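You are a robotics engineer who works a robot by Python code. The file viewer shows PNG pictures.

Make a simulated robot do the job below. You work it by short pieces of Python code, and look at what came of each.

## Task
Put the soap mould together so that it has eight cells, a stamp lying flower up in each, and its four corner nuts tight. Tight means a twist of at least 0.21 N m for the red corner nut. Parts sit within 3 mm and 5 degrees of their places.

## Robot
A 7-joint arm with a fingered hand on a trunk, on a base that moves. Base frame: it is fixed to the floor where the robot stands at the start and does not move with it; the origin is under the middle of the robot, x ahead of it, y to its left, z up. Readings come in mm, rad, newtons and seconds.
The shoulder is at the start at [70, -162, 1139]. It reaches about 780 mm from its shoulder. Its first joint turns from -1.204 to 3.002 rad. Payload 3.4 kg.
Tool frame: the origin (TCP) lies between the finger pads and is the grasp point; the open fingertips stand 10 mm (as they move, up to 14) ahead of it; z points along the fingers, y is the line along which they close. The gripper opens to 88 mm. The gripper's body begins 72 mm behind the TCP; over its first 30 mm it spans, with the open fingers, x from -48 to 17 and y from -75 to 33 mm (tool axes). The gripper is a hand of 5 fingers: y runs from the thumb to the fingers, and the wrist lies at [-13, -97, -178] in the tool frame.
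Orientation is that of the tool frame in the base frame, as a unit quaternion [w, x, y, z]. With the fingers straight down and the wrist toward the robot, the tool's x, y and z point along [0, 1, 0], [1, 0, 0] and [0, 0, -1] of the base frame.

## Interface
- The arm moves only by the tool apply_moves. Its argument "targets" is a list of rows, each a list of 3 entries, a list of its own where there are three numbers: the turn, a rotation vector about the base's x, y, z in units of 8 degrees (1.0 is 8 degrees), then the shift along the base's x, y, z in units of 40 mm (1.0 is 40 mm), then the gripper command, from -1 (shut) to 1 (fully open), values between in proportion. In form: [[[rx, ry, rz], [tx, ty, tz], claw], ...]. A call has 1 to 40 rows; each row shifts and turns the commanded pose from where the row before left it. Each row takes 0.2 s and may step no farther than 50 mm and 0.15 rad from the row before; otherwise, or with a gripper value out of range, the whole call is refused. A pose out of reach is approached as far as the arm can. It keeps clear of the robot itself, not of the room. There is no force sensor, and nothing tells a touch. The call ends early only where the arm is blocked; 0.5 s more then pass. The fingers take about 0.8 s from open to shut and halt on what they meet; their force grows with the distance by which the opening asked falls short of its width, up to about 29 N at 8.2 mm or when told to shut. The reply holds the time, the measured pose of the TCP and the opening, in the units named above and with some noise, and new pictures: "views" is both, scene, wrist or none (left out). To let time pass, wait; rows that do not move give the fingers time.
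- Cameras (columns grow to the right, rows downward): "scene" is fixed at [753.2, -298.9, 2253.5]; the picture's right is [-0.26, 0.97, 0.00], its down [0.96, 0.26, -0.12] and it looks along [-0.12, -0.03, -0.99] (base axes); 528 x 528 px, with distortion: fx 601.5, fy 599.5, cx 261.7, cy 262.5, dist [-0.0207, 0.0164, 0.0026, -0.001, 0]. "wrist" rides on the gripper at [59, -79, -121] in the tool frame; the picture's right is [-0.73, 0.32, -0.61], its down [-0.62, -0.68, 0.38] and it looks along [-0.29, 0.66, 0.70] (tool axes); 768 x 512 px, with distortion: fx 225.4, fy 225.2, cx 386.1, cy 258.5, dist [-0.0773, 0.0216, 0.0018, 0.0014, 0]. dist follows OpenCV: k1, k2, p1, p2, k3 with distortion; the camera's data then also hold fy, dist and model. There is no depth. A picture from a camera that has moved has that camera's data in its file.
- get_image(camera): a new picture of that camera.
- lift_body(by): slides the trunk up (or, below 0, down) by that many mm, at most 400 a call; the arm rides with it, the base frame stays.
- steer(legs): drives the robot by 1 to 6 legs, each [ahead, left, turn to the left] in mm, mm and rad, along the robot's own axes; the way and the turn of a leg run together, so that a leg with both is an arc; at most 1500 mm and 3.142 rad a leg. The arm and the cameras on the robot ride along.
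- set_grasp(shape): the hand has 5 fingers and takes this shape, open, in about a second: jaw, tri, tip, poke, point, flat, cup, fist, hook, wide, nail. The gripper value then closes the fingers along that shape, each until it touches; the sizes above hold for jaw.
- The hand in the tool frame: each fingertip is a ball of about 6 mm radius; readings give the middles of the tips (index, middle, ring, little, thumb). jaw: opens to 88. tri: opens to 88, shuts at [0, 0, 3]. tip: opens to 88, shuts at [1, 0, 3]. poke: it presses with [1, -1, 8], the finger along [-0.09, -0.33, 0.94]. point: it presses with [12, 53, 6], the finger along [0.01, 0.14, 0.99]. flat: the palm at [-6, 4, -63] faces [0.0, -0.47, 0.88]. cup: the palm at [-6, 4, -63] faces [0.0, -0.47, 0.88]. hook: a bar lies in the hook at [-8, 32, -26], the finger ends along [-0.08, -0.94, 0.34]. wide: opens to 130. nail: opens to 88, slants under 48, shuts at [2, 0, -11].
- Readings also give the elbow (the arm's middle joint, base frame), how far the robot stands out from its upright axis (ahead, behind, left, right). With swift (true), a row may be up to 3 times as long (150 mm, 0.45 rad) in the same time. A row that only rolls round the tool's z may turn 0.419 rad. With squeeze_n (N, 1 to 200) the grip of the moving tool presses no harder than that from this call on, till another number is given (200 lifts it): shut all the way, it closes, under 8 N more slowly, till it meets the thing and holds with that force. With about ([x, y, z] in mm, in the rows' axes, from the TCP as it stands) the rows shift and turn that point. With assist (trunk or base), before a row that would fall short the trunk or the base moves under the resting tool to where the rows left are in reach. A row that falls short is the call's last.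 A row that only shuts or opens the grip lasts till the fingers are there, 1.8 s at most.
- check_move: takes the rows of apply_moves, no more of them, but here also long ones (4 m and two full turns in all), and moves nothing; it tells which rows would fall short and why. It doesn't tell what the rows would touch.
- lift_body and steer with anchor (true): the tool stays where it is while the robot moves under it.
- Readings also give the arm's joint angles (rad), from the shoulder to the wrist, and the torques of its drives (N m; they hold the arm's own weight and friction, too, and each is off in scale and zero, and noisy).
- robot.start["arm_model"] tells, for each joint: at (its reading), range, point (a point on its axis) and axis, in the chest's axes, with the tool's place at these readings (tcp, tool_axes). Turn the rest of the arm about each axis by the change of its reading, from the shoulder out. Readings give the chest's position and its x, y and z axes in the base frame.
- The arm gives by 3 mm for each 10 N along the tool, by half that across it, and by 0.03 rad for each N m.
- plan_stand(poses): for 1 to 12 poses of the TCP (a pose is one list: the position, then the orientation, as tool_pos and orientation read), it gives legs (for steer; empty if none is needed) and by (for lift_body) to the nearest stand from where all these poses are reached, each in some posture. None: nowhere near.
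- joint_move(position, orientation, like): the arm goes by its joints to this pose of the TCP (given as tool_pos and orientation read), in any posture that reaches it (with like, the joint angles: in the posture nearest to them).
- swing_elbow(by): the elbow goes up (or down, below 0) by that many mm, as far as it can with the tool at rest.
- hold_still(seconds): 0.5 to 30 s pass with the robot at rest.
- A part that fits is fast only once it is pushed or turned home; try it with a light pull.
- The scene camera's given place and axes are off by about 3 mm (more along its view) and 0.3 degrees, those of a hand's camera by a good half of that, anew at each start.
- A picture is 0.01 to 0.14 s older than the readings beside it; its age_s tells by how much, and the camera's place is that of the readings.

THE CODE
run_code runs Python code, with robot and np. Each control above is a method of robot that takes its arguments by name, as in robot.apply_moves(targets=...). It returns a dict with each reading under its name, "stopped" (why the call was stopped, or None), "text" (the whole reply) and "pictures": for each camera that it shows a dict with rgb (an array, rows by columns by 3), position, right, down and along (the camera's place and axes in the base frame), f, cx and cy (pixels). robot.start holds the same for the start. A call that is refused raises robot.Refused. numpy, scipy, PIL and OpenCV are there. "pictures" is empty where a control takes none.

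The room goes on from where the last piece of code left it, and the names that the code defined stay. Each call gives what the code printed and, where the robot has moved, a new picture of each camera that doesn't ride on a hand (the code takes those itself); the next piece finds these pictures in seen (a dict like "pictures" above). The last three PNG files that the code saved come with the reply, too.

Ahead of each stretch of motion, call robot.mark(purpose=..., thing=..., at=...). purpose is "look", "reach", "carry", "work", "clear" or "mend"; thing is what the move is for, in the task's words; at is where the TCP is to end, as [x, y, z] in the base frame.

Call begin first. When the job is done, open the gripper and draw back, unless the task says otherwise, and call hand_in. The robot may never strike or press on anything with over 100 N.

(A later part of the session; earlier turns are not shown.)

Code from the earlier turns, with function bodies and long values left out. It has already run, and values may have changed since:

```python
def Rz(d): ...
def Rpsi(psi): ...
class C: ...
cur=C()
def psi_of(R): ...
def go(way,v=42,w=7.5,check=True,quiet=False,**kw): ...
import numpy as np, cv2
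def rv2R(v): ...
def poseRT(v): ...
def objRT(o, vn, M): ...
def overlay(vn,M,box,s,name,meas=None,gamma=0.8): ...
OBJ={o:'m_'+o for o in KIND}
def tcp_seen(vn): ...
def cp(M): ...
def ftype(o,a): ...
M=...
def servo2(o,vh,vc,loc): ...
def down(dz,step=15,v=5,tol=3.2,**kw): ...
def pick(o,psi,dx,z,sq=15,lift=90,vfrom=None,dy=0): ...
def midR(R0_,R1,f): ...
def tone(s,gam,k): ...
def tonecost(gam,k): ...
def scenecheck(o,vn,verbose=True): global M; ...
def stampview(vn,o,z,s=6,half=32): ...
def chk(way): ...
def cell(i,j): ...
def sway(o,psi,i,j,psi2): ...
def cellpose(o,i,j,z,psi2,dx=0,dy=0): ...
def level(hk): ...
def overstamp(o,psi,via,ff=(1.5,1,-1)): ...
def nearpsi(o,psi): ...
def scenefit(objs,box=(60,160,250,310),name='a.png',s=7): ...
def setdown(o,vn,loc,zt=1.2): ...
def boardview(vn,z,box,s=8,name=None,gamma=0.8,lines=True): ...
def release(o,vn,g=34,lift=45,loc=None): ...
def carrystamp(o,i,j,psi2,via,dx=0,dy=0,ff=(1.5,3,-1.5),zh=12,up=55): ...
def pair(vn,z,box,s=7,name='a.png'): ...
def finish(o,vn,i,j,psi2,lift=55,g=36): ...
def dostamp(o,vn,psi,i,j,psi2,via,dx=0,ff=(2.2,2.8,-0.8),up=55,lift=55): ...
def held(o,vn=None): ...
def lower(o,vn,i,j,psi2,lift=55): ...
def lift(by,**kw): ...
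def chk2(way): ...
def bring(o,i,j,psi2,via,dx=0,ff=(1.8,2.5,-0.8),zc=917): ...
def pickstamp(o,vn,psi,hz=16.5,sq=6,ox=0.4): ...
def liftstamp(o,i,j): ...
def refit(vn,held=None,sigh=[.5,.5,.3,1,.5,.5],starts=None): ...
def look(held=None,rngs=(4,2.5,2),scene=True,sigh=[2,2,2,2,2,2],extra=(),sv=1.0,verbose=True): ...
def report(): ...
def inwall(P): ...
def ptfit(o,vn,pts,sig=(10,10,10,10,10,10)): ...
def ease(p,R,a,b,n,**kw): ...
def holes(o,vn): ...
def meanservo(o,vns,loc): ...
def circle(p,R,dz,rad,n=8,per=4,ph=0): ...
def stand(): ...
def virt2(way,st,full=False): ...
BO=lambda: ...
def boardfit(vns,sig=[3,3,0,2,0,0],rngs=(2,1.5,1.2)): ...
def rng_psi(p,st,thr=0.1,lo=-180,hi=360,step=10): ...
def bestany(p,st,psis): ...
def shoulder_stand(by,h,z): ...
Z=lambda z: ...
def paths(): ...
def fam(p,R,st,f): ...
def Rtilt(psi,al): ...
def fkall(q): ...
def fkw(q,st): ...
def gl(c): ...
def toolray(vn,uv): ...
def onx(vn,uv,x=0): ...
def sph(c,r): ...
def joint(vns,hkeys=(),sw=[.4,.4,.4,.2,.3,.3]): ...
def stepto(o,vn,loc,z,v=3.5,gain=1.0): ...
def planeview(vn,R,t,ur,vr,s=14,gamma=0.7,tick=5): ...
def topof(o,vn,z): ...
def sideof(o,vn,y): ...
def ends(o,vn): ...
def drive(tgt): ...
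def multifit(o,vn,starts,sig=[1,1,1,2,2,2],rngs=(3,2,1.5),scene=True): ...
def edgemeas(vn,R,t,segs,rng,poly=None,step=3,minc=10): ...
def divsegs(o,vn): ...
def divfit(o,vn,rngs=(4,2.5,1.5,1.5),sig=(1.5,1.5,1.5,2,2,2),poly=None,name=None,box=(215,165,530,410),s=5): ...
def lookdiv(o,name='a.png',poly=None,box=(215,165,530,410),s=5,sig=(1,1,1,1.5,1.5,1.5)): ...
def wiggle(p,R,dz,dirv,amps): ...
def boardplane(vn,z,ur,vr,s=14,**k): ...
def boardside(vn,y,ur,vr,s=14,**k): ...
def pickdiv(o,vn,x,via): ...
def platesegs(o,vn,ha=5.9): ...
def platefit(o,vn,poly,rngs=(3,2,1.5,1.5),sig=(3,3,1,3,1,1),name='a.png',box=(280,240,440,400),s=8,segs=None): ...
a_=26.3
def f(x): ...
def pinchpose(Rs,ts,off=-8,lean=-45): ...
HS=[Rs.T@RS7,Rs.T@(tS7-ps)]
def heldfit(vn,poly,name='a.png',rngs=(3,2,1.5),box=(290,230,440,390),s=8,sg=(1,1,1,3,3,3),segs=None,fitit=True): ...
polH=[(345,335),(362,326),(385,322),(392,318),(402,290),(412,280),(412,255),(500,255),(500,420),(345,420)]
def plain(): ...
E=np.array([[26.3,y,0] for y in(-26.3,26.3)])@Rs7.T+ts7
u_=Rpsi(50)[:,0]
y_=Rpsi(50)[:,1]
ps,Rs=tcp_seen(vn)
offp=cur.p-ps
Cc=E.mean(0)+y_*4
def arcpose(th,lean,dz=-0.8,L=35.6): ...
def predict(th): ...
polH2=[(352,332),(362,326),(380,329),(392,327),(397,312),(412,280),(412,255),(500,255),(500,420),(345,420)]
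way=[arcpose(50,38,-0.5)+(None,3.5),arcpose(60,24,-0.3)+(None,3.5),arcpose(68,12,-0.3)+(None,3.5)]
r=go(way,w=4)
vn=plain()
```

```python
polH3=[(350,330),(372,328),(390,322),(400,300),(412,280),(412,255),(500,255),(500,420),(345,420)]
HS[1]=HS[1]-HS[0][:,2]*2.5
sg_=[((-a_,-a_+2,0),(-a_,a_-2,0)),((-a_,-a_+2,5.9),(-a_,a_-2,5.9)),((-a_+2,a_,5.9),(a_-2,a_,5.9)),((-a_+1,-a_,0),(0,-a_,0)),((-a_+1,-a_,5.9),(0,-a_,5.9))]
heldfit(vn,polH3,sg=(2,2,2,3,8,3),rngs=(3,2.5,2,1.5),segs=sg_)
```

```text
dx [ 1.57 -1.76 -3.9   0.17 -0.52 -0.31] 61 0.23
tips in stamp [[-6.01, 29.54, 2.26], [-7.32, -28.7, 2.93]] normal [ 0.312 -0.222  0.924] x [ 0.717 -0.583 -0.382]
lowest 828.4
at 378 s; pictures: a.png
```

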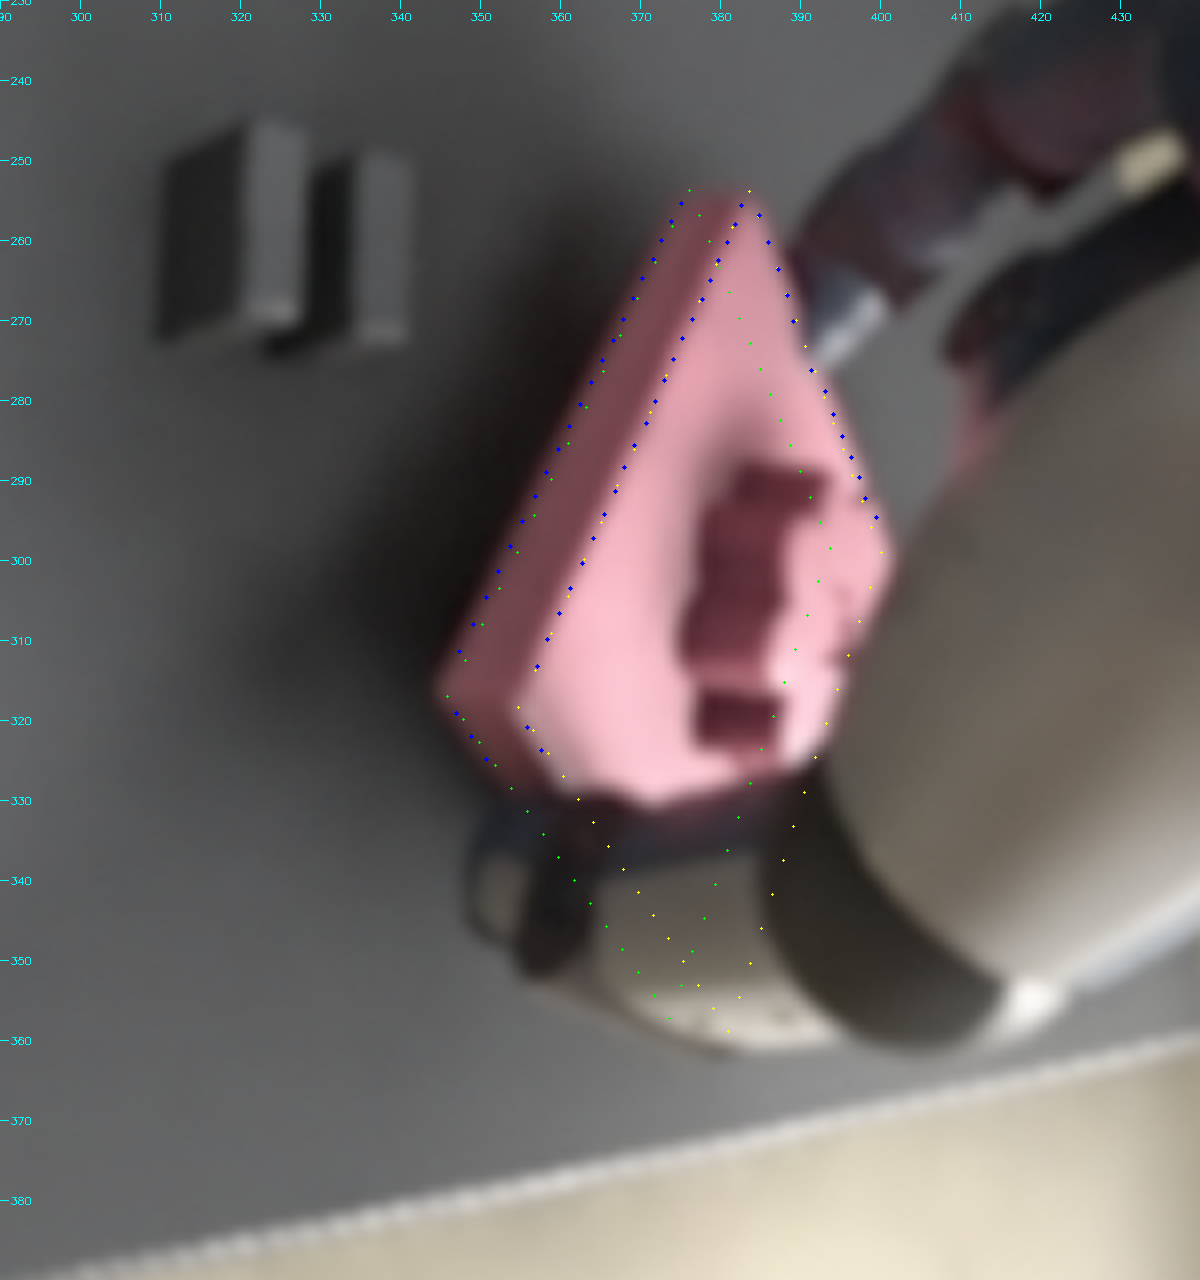

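```python
way=[arcpose(74,5,-0.3)+(None,3),arcpose(78,0,-0.3)+(None,3)]
r=go(way,w=4);print(r['fingertips'])
vn=plain();predict(78)
heldfit(vn,polH3,sg=(1,1,1,3,8,3),rngs=(3,2.5,2,1.5),segs=sg_)
```

```text
t 379.4 pos [807.5, -381.1, 842.7] d [ 2.8 -1.6  0.7] psi 50.0 dR [-0.2 -0.4  0. ] gap 45.6 stopped None
   q [1.339, 1.11, -1.96, 1.246, 2.154, -0.387, -0.705] tq [8.65, 3.41, 3.94, -1.48, 0.26, 0.31, 0.01]
[[0.1, 30.2, 3.1], [-6.2, -1.9, -47.9], [-21.0, -2.7, -54.7], [-30.8, -5.3, -58.7], [0.3, -28.7, 1.3]]
pivot -21.9
dx [-1.19  0.41  0.21  0.74  0.42 -0.32] 58 0.12
tips in stamp [[-6.69, 29.79, 3.58], [-8.04, -29.12, 2.83]] normal [ 0.189 -0.108  0.976] x [ 0.758 -0.615 -0.215]
lowest 828.3
at 379 s; pictures: scene, a.png
```

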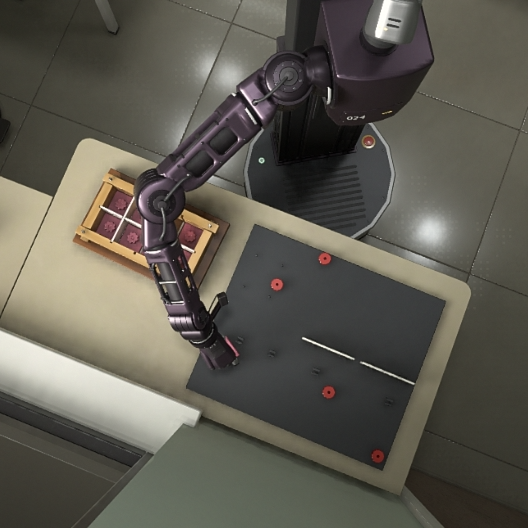

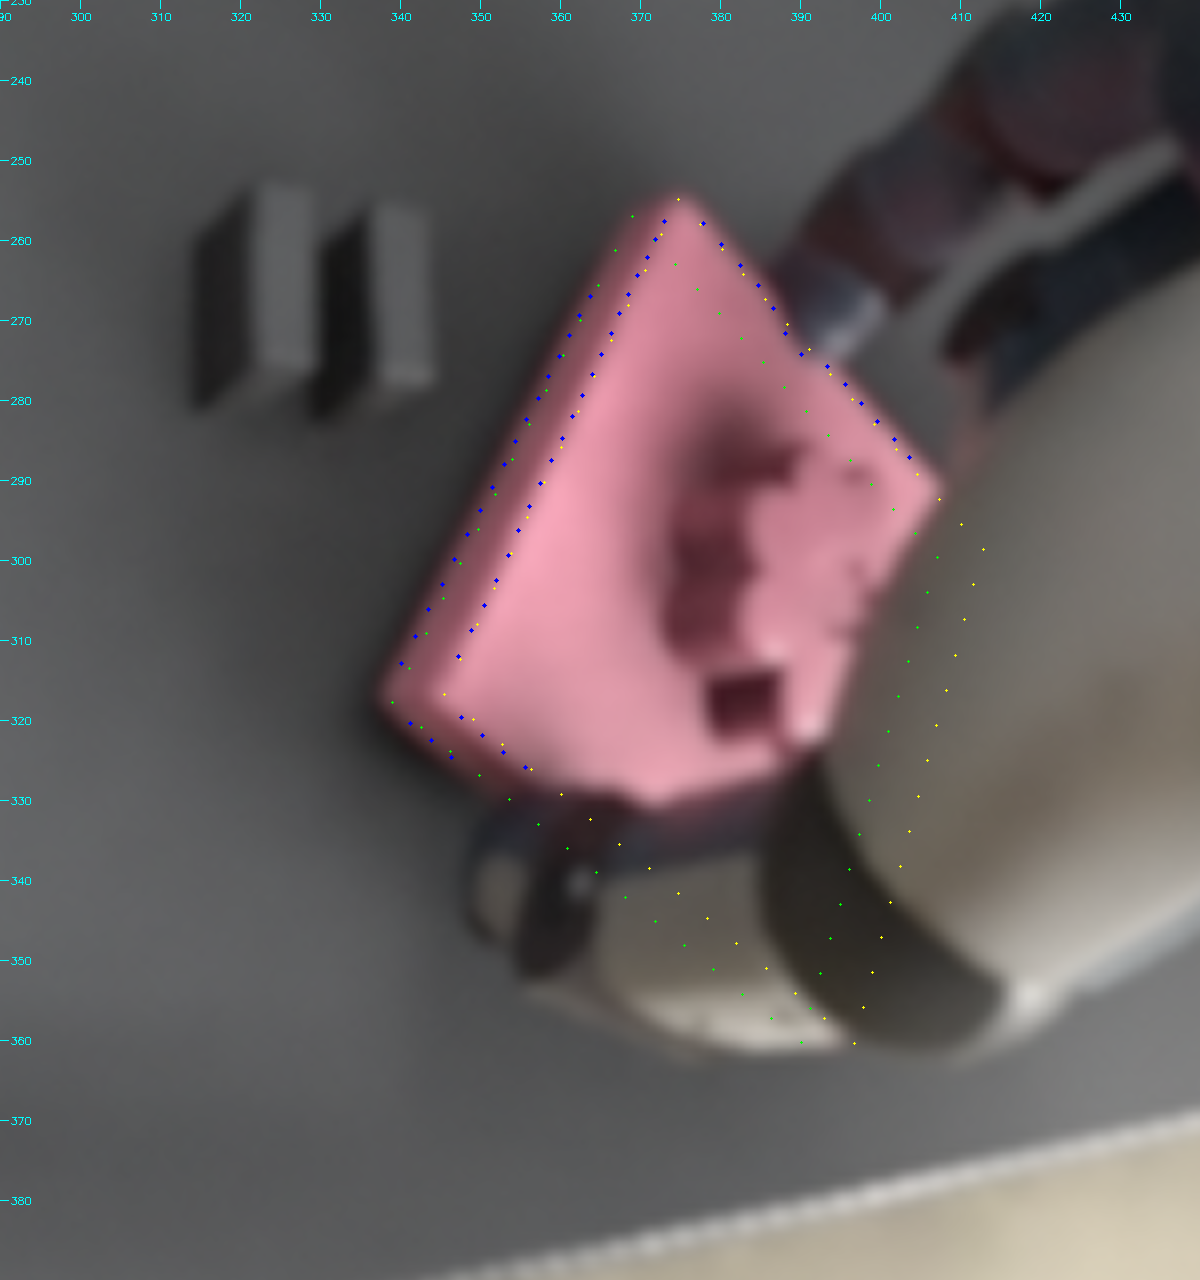

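```python
def s7pose(x,y,z,al=12,yaw=0,roll=0):
    Rb,tb=poseRT(M[OBJ['board']]);c,s=np.cos(np.radians(al)),np.sin(np.radians(al))
    Rl=Rz(yaw)@rv2R(np.array([0,np.radians(roll),0]))@np.array([[0,-1,0],[c,0,s],[-s,0,c]]);Rw=Rb@Rl;tw=tb+Rb@np.array([x,y,z])
    Rt=Rw@HS[0].T;return tw-Rt@HS[1],Rt
for z in(62,6):
    p,R=s7pose(-30,-30.3,z);print(p.round(1),R.round(3),fam(p,R,stand(),'R'))
print(onx(vn,(408,273),-7),onx(vn,(409,285),-7))
robot.mark(purpose='carry',thing='stamp',at=[float(v) for v in p])
r=go([(cur.p+Z(5),cur.R,None,5),(cur.p+[-6,-12,20],Rpsi(53),None,8)]);print(r['fingertips'])
vn=plain();heldfit(vn,polH3,sg=(1,1,1,3,8,3),rngs=(3,2.5,2,1.5),segs=sg_)
```

```text
[ 556.3 -589.8  908.6] [[-0.979  0.202  0.022]
 [ 0.203  0.979  0.034]
 [-0.014  0.038 -0.999]] (np.float64(0.6024619958781798), array([ 0.68692026,  1.963168  , -1.634799  ,  1.72520372, -0.21905567,  0.77265396,  0.98732737]))
[ 556.3 -589.8  852.6] [[-0.979  0.202  0.022]
 [ 0.203  0.979  0.034]
 [-0.014  0.038 -0.999]] (np.float64(0.6958350897050596), array([ 0.69948838,  1.81641633, -1.76691442,  1.61528478, -0.09252911,  0.71788491,  0.81966439]))
[ -7.   25.4 -13.1] [ -7.   11.5 -19.4]
t 380.7 pos [801.1, -392.5, 862.1] d [ 2.4 -1.   0.1] psi 53.2 dR [-0.1  0.   0.2] gap 45.6 stopped None
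   q [1.365, 1.173, -1.922, 1.288, 2.154, -0.471, -0.766] tq [8.75, 2.25, 4.35, -1.17, 0.26, 0.38, 0.04]
[[1.4, 29.5, 3.4], [-6.2, -1.9, -47.9], [-21.0, -2.7, -54.7], [-30.8, -5.3, -58.7], [0.3, -28.7, 1.3]]
dx [ 0.13 -1.83  0.62  1.33  4.34  1.66] 30 0.04
tips in stamp [[-8.97, 30.86, 4.03], [-7.3, -27.35, 3.07]] normal [ 0.269 -0.131  0.954] x [ 0.752 -0.59  -0.293]
lowest 846.2
at 381 s; pictures: scene, a.png
```

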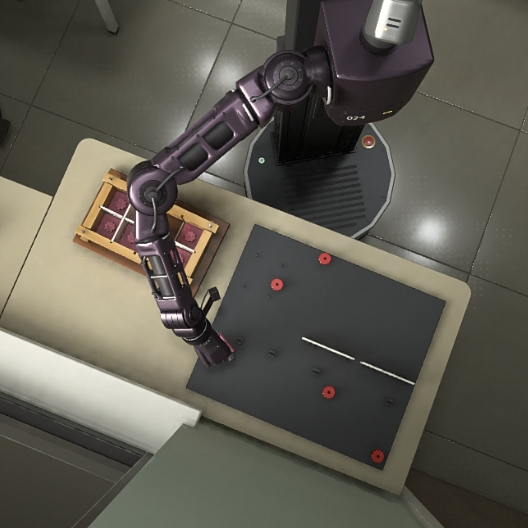

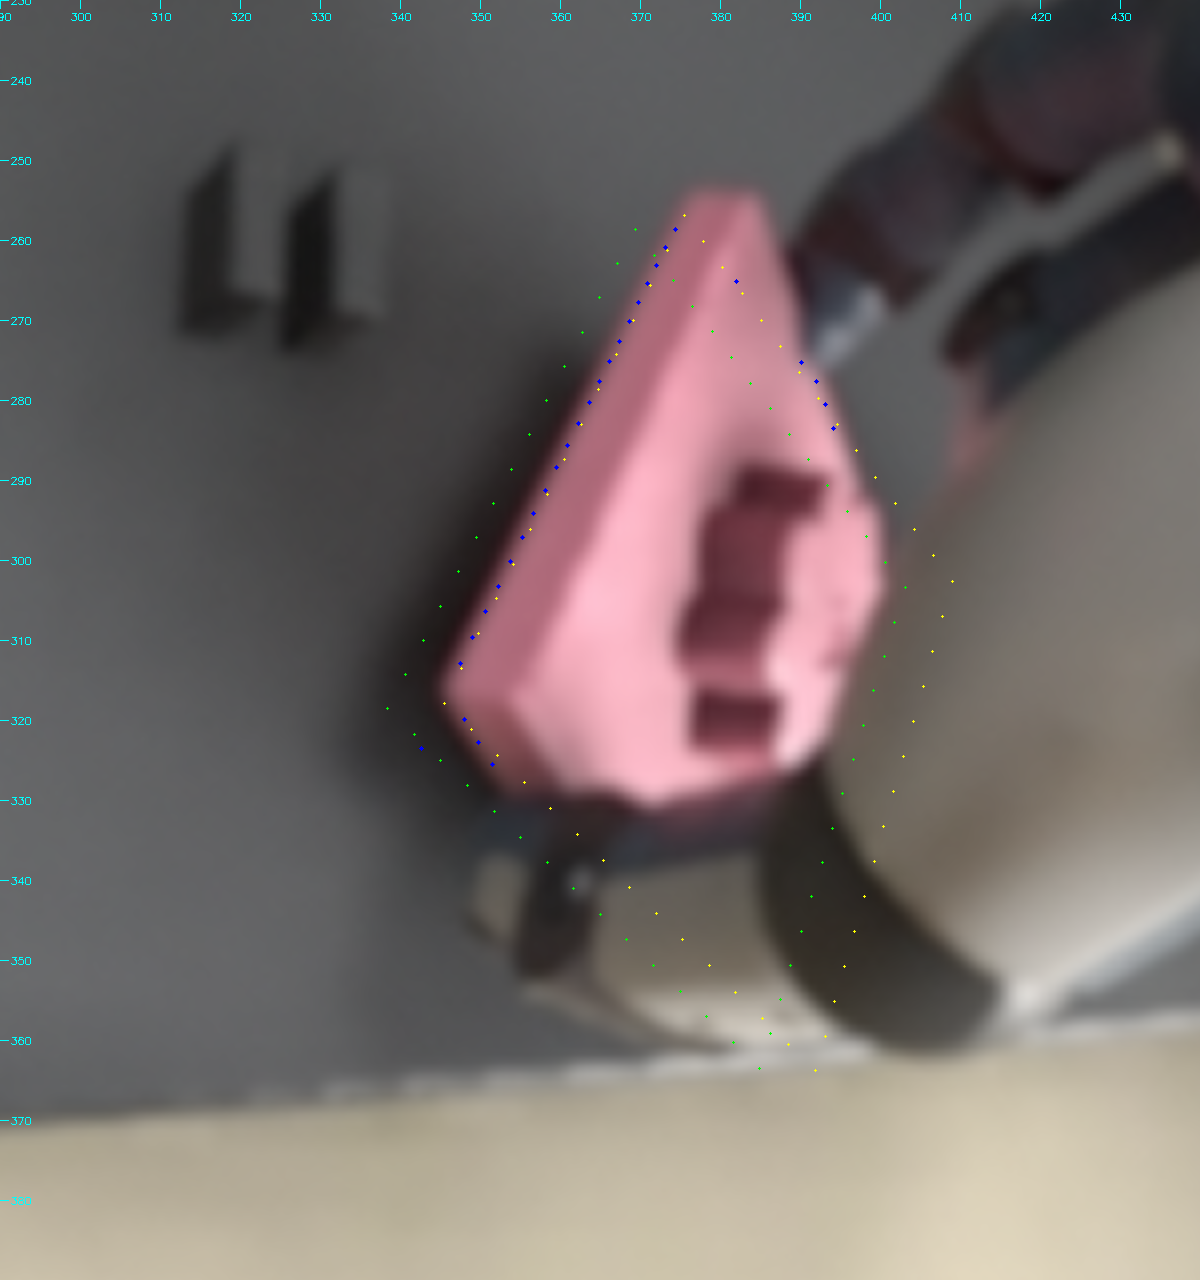

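```python
def pivotHS(deg):
    Q=rv2R(np.array([0,np.radians(deg),0]));piv=np.array([0,0,3.1]);HS[0]=Q@HS[0];HS[1]=Q@(HS[1]-piv)+piv
def setHS(al,x=-7.3,z=3.0,yaw=0):
    c,s=np.cos(np.radians(al)),np.sin(np.radians(al))
    R=np.c_[[-c,0,s],[0,1,0],[-s,0,-c]];R=Rz(yaw)@R;HS[0]=R;HS[1]=np.array([0.4,0.4,2.4])-R@np.array([x,0,z])
setHS(36);heldfit(vn,polH3,sg=(1,1,1,3,8,3),rngs=(3,2.5,2,1.5),segs=sg_,name='b.png')
import time;time.sleep(0.5)
vn=plain();heldfit(vn,polH3,sg=(1,1,1,3,8,3),rngs=(3,2.5,2,1.5),segs=sg_)
```

```text
dx [-0.18 -0.06  0.43  1.61 -1.79 -0.86] 60 0.15
tips in stamp [[-8.06, 29.16, 2.83], [-8.1, -29.09, 3.34]] normal [ 0.466 -0.311  0.828] x [ 0.661 -0.5   -0.56 ]
lowest 838.6
dx [-0.05  0.09  0.13 -0.06 -0.01 -0.05] 60 0.14
tips in stamp [[-8.13, 29.07, 2.9], [-8.25, -29.18, 3.43]] normal [ 0.466 -0.311  0.828] x [ 0.662 -0.499 -0.559]
lowest 838.5
at 381 s; pictures: b.png, a.png
```

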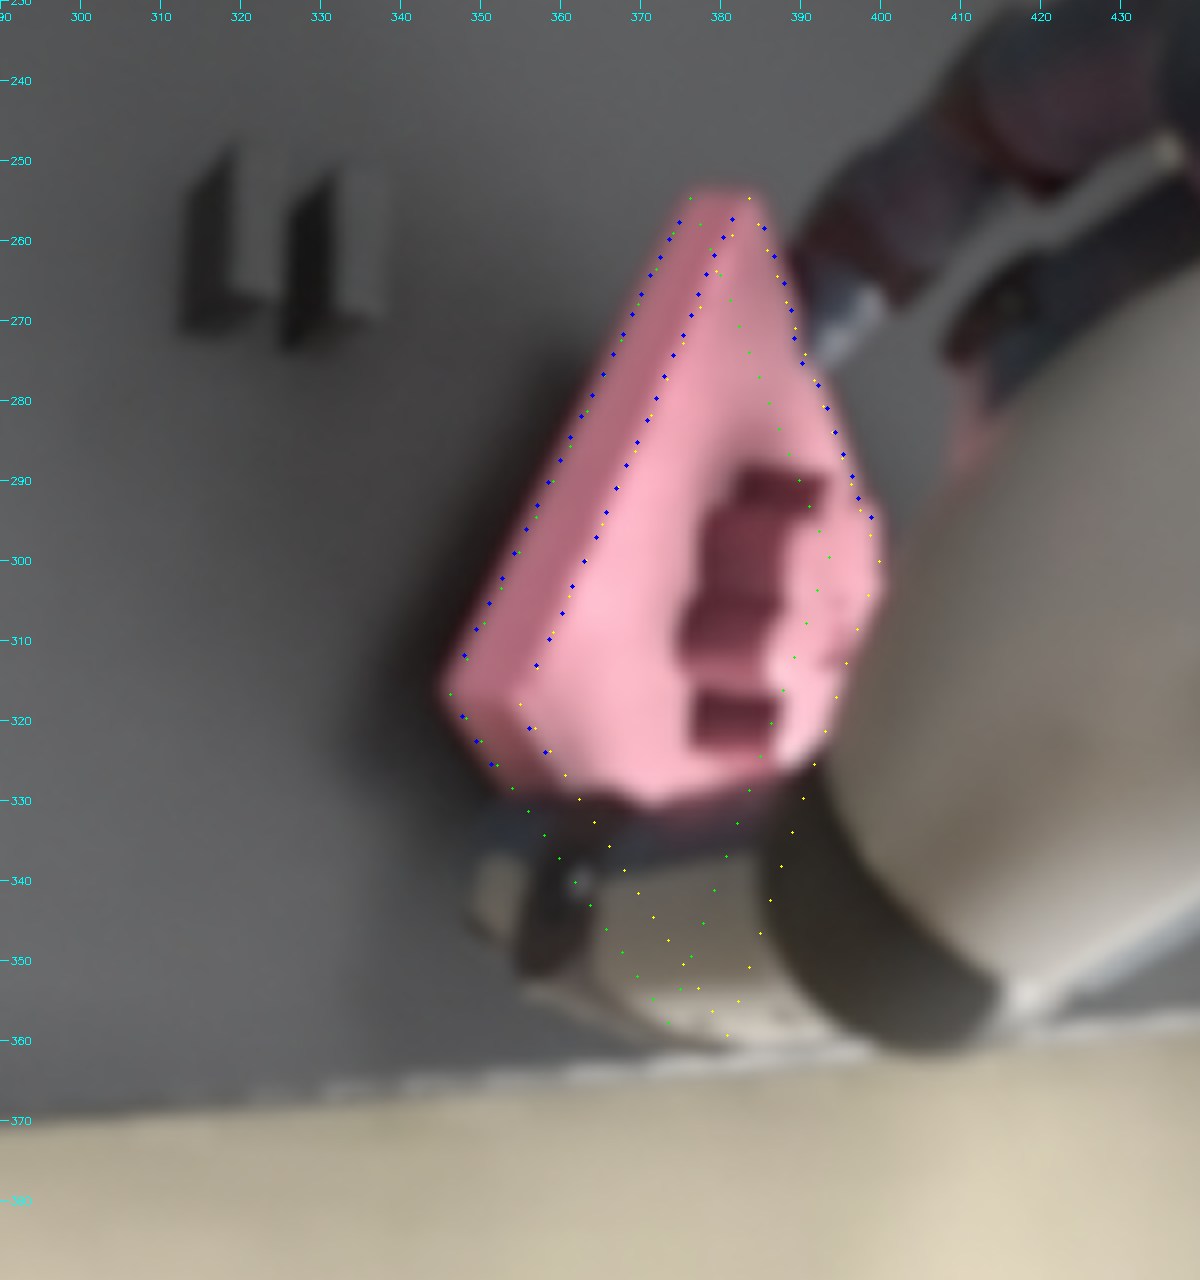

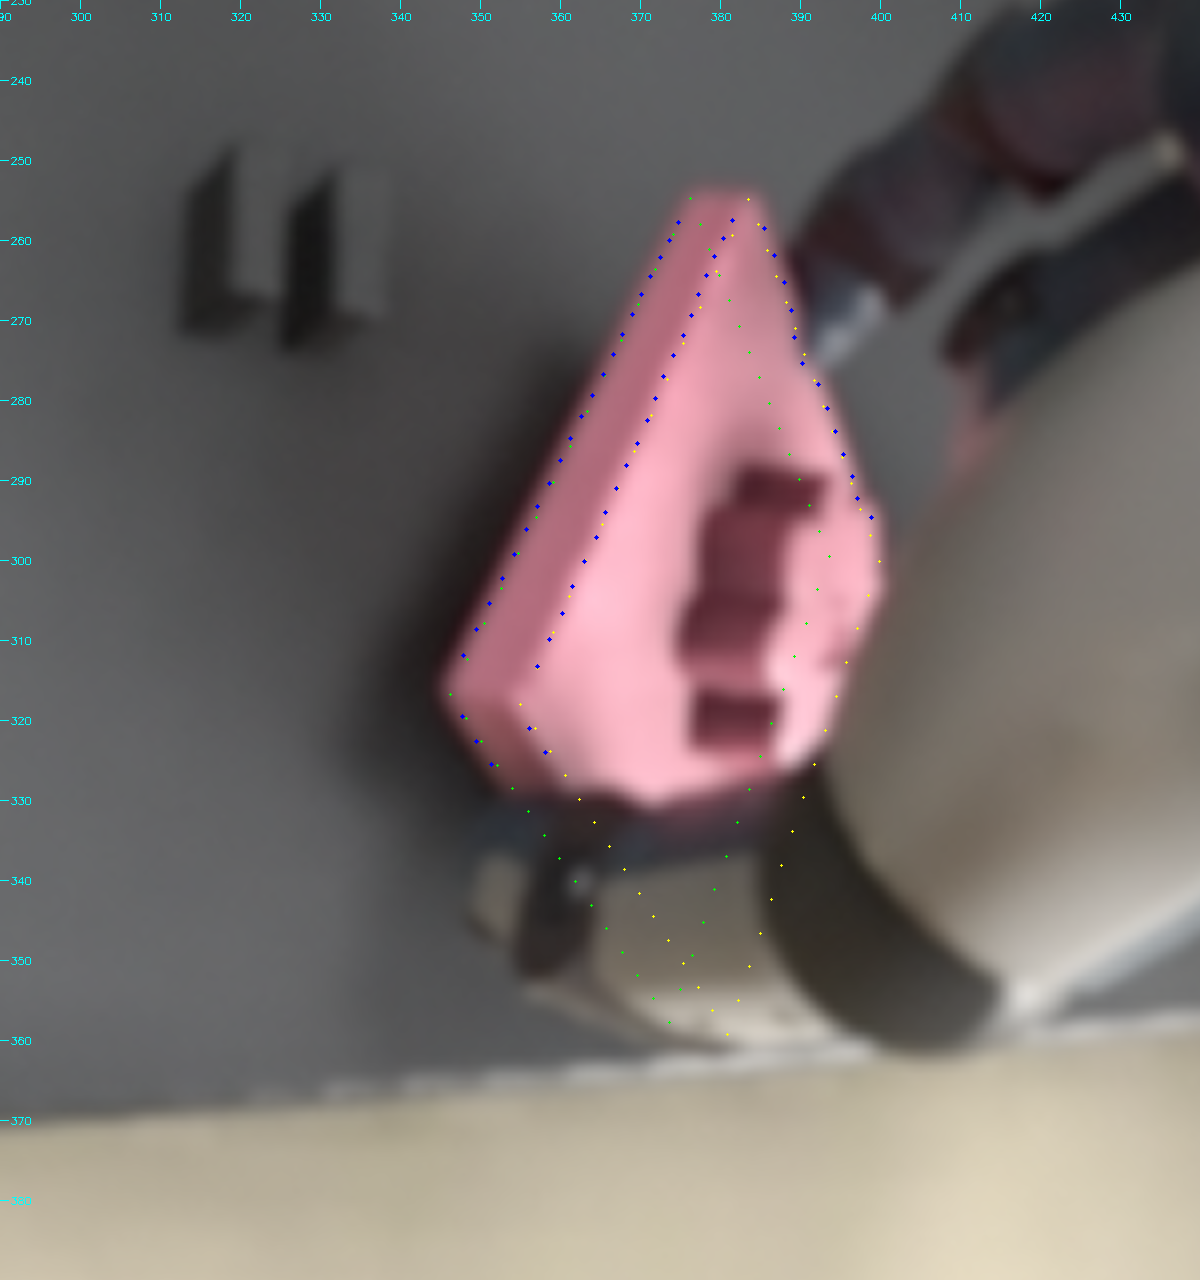

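```python
def s7rel(vn):
    ps,Rs=tcp_seen(vn);Rb,tb=objRT('board',vn,M);R=Rb.T@Rs@HS[0];t=Rb.T@(ps+Rs@HS[1]-tb)
    C=np.array([[26.3,y,0] for y in(-26.3,26.3)]+[[-26.3,y,0] for y in(-26.3,26.3)]+[[26.3,0,5.8]])@R.T+t
    print('centre',t.round(2),'tilt',np.degrees(-np.arcsin(R[2,0])).round(1),'y axis',R[:,1].round(3),'\n corners',C.round(1).tolist(),'tcp',(Rb.T@(ps-tb)).round(1))
    return R,t
p,R=s7pose(-30,-29,67,al=34);print(p,psi_of(R))
p=p+[-1.5,1,0]
way=[((785,-405,893),58,None,14),((735,-455,936),65,None,22),((620,-552,942),75),(p+[6,6,14],R,None,20),(p,R,None,8)]
r=go(way,v=25,w=4);print(r['fingertips'])
vn=look(None,scene=False)
heldfit(vn,polH3,sg=(1,1,1,3,8,3),rngs=(3,2.5,2,1.5),segs=sg_,box=(280,220,450,400));s7rel(vn)
overlay(vn,M,(260,200,500,400),6,'b.png',1)
```

```text
[ 559.71291778 -590.42893369  916.33724856] 78.65922775584266
t 386.0 pos [560.6, -590.5, 915.8] d [ 2.4 -1.1 -0.5] psi 78.5 dR [ 0.3  0.2 -0.1] gap 45.6 stopped None
   q [1.546, 2.056, -1.976, 1.719, 2.269, -1.051, -1.614] tq [-2.07, 0.41, 4.53, -0.66, 0.49, 0.08, 0.07]
[[1.4, 29.5, 3.4], [-6.2, -1.9, -47.9], [-21.0, -2.7, -54.7], [-30.8, -5.3, -58.7], [0.3, -28.7, 1.3]]
W154 {'W154': (625, 0.21)} {'W154': 0} [487]
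   v_W154 [-0.01 -0.45 -0.02  0.15  0.13  0.03] [0.09 0.08 0.12 0.06 0.04 0.03]
dx [ 0.32  0.17 -0.27  0.4   0.53 -0.1 ] 55 0.17
tips in stamp [[-7.78, 28.89, 3.04], [-7.77, -29.35, 3.18]] normal [ 0.562 -0.101  0.821] x [ 0.807 -0.15  -0.571]
lowest 893.2
centre [-28.94 -28.77  68.5 ] tilt 34.8 y axis [-1.    -0.001 -0.002] 
 corners [[-2.6, -7.2, 53.5], [-55.2, -7.2, 53.4], [-2.7, -50.3, 83.6], [-55.3, -50.4, 83.5], [-28.9, -3.9, 58.2]] tcp [-28.2 -32.5  77.8]
at 386 s; pictures: scene, a.png, b.png
```

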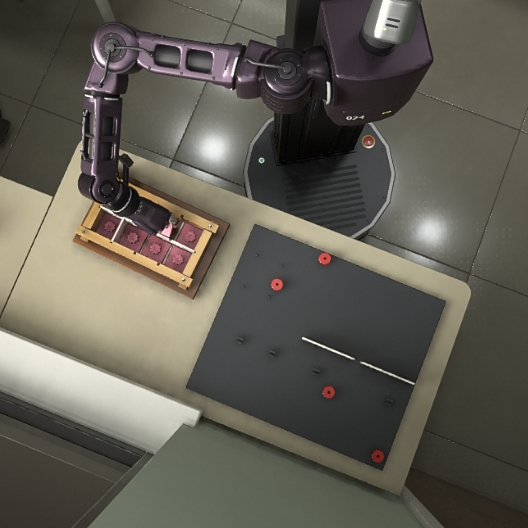

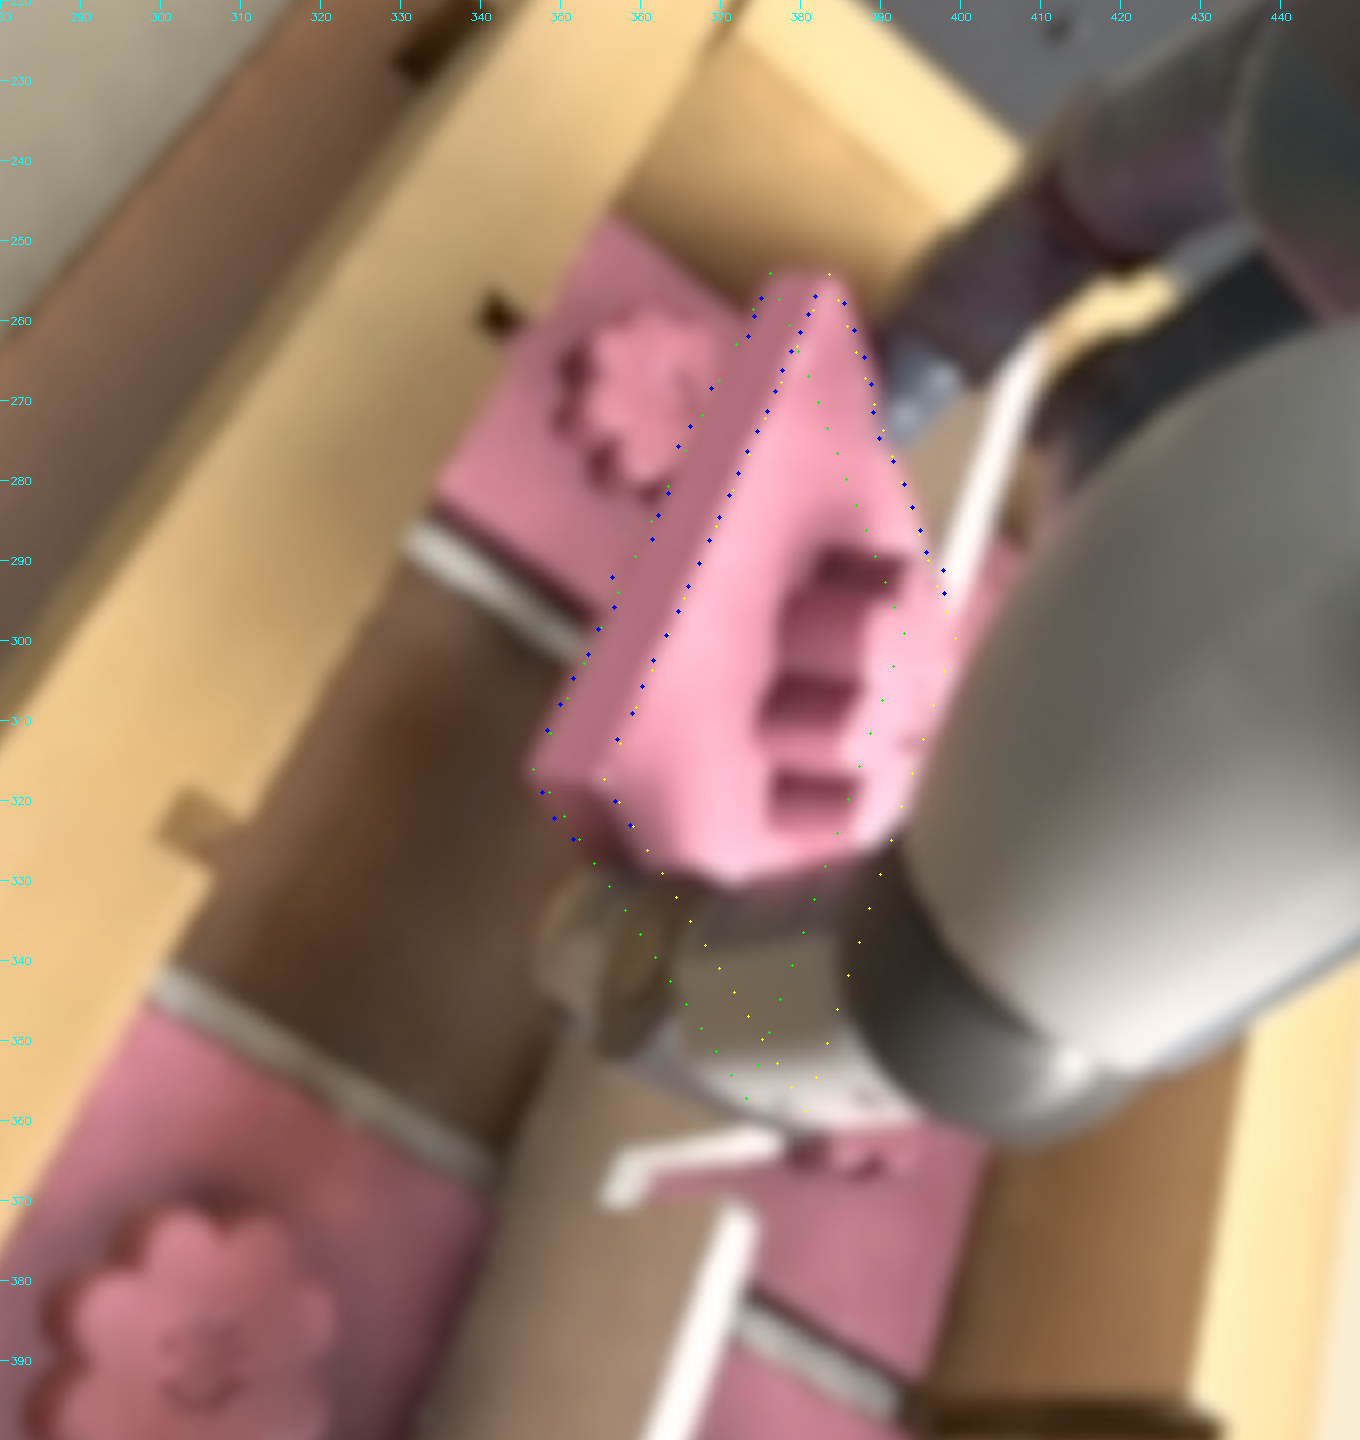

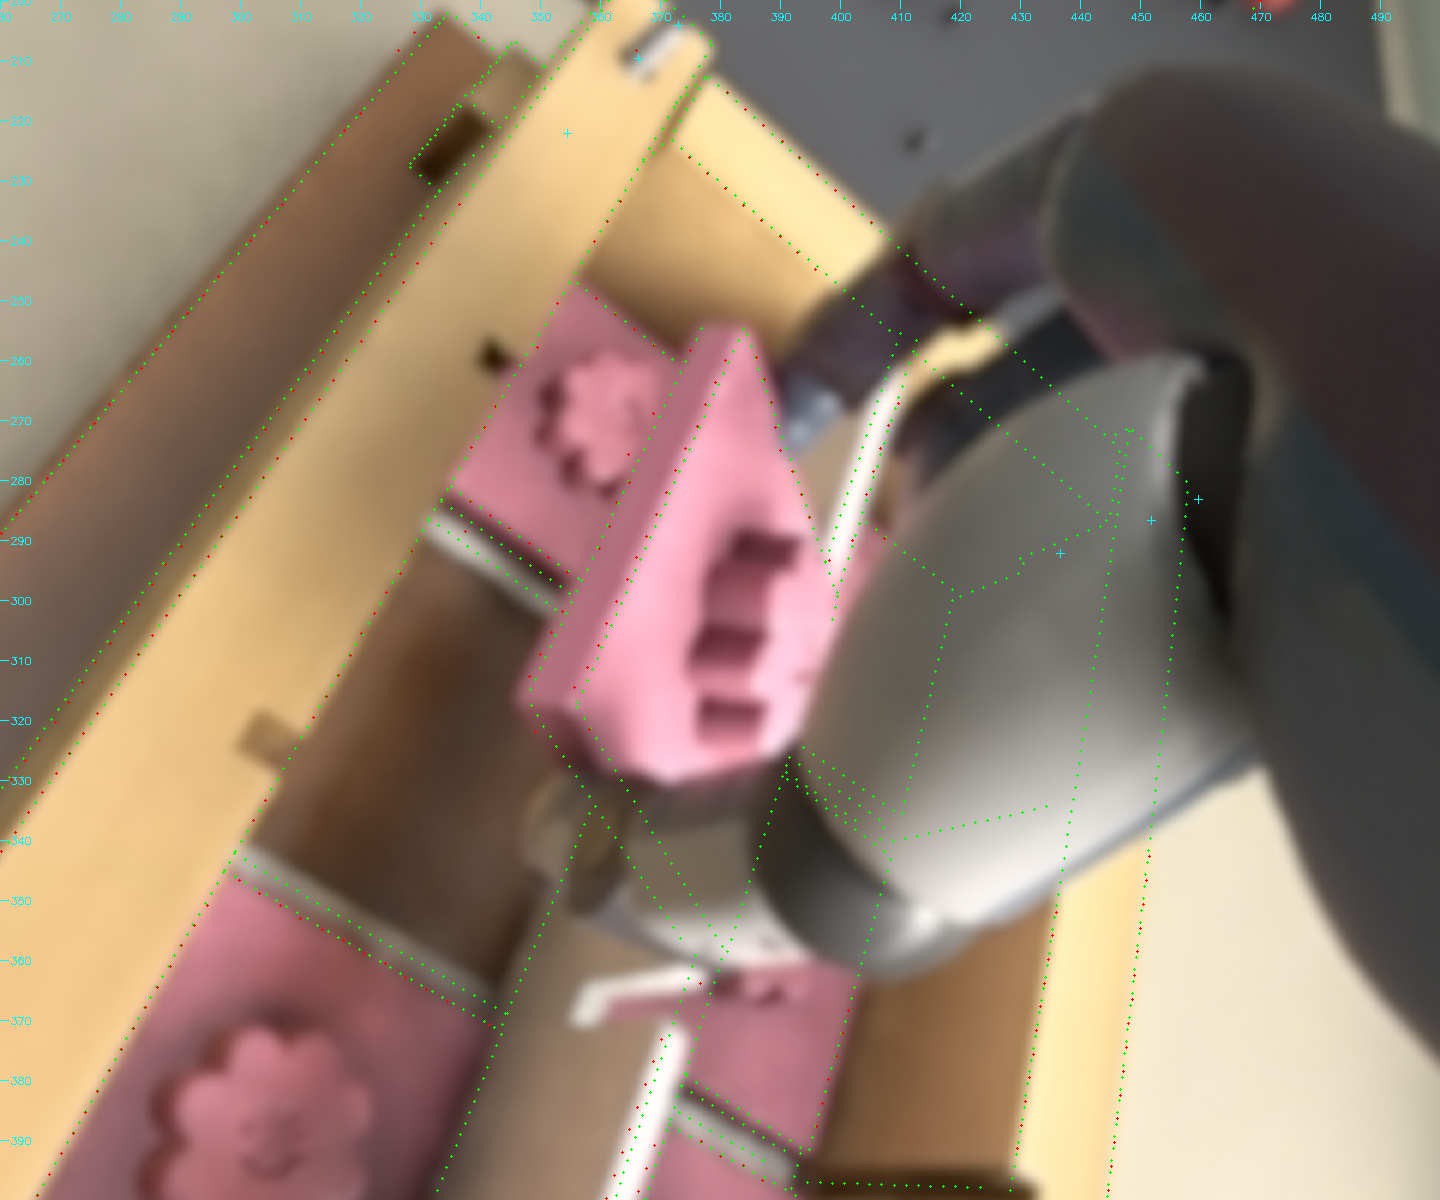

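```python
Rb,tb=poseRT(M[OBJ['board']])
p=cur.p+Rb@np.array([-1.0,-1.0,0])
r=go([(p-Z(8),cur.R,None,8),(p-Z(46),cur.R,None,10)]);print(r['fingertips'])
vn=look(None,scene=False)
heldfit(vn,polH3,sg=(.6,.6,.6,2,8,2),rngs=(2.5,2,1.5),segs=sg_,box=(280,220,450,400));s7rel(vn)
```

```text
t 387.6 pos [560.3, -589.4, 870.0] d [ 2.9 -1.1 -0.3] psi 78.6 dR [-0.2  0.1 -0. ] gap 45.6 stopped None
   q [1.609, 1.993, -2.178, 1.651, 2.314, -0.939, -1.726] tq [-0.87, -0.43, 3.82, -0.27, 0.46, 0.09, 0.04]
[[1.4, 29.5, 3.4], [-6.2, -1.9, -47.9], [-21.0, -2.7, -54.7], [-30.8, -5.3, -58.7], [0.3, -28.7, 1.3]]
W155 {'W155': (610, 0.24)} {'W155': 0} [457, 457]
   v_W155 [ 0.56 -0.6   0.74  0.1   0.09  0.05] [0.06 0.04 0.09 0.05 0.03 0.03]
dx [ 0.07 -0.17 -0.04  0.04  0.74 -0.04] 57 0.17
tips in stamp [[-7.68, 29.06, 3.07], [-7.72, -29.19, 3.15]] normal [ 0.571 -0.096  0.815] x [ 0.801 -0.151 -0.579]
lowest 846.6
centre [-29.74 -28.79  22.27] tilt 35.4 y axis [-1.    -0.003 -0.009] 
 corners [[-3.4, -7.3, 7.3], [-56.0, -7.4, 6.8], [-3.5, -50.1, 37.7], [-56.1, -50.3, 37.3], [-29.7, -4.0, 11.8]] tcp [-29.3 -32.4  31.6]
at 388 s; pictures: scene, a.png
```

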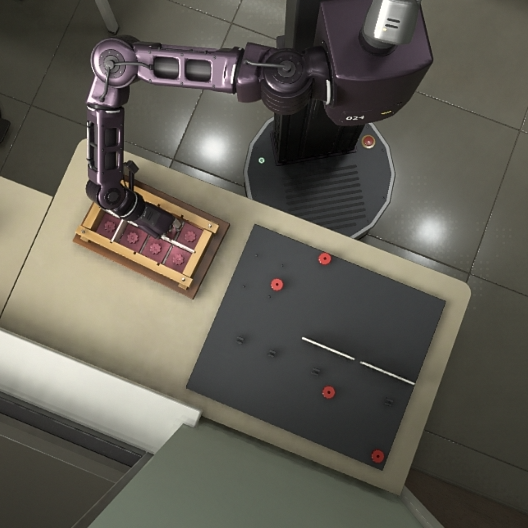

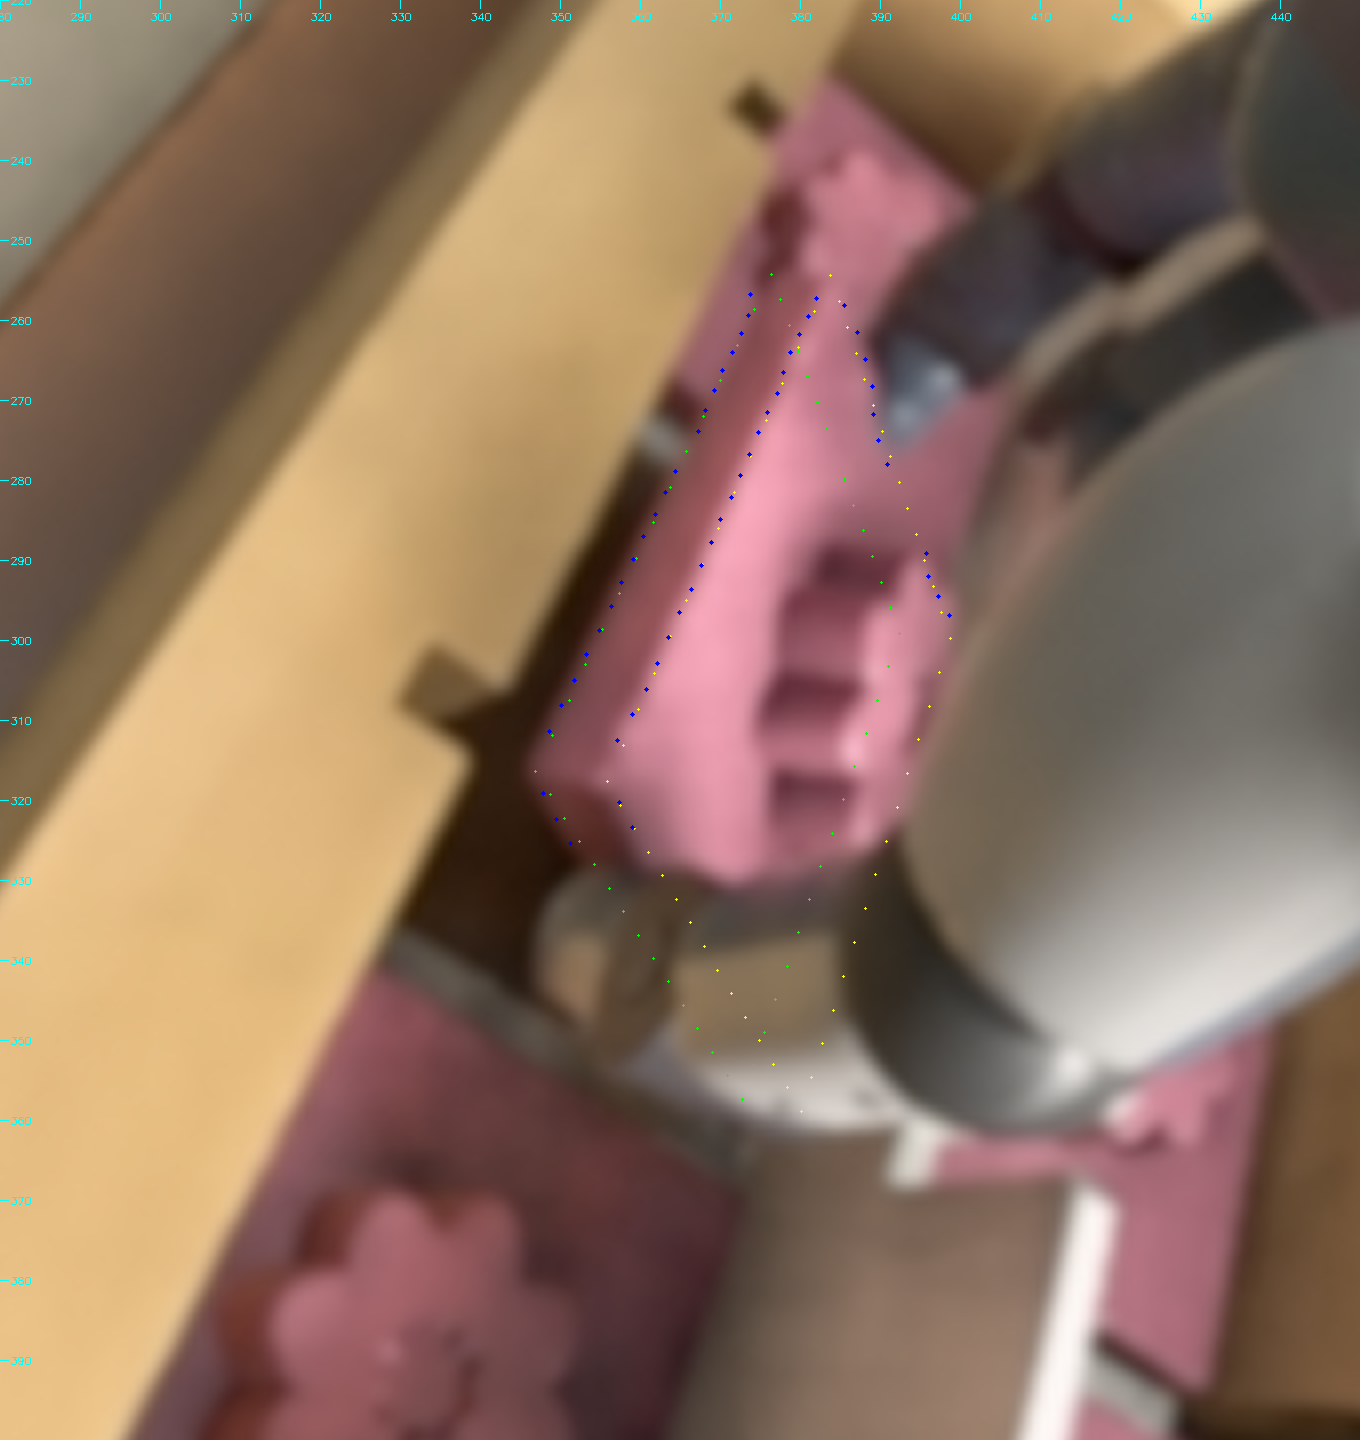

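```python
p=cur.p+Rb@np.array([-0.4,0,0])
r=go([(p-Z(6.3),cur.R,None,4),(p+Rb@np.array([0,-2.6,-12]),cur.R,None,3.2),(p+Rb@np.array([0,-4.5,-17.6]),cur.R,None,3)]);print(r['fingertips'])
vn=look(None,scene=False)
pivotHS(-22);heldfit(vn,polH3,sg=(.6,.6,.6,2,8,2),rngs=(2.5,2,1.5),segs=sg_[1:],box=(280,220,450,400));s7rel(vn)
```

```text
t 389.3 pos [555.4, -587.9, 854.1] d [ 2.3 -0.8  1.4] psi 78.6 dR [-0.2 -0.2 -0. ] gap 45.7 stopped None
   q [1.641, 1.981, -2.26, 1.635, 2.335, -0.895, -1.773] tq [-1.58, -0.23, 2.45, -0.88, 0.24, 0.1, 0.03]
[[1.4, 29.5, 3.4], [-6.2, -1.9, -47.9], [-21.0, -2.7, -54.7], [-30.8, -5.3, -58.7], [0.3, -28.7, 1.3]]
W156 {'W156': (481, 0.26)} {'W156': 0} [314, 314]
   v_W156 [ 1.43  0.11  0.84 -0.02  0.31  0.03] [0.07 0.04 0.12 0.04 0.06 0.03]
dx [ 0.66 -1.06  0.49  0.37 18.67 -1.57] 16 0.21
tips in stamp [[-6.81, 30.08, 4.41], [-8.04, -28.15, 3.55]] normal [ 0.524 -0.069  0.849] x [ 0.838 -0.138 -0.529]
lowest 831.2
centre [-29.4  -34.31   5.63] tilt 31.9 y axis [-0.999 -0.028 -0.014] 
 corners [[-3.5, -11.2, -7.9], [-56.1, -12.7, -8.6], [-2.7, -55.9, 19.9], [-55.2, -57.4, 19.2], [-30.0, -8.9, -3.3]] tcp [-29.9 -37.7  15.3]
at 389 s; pictures: scene, a.png
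```

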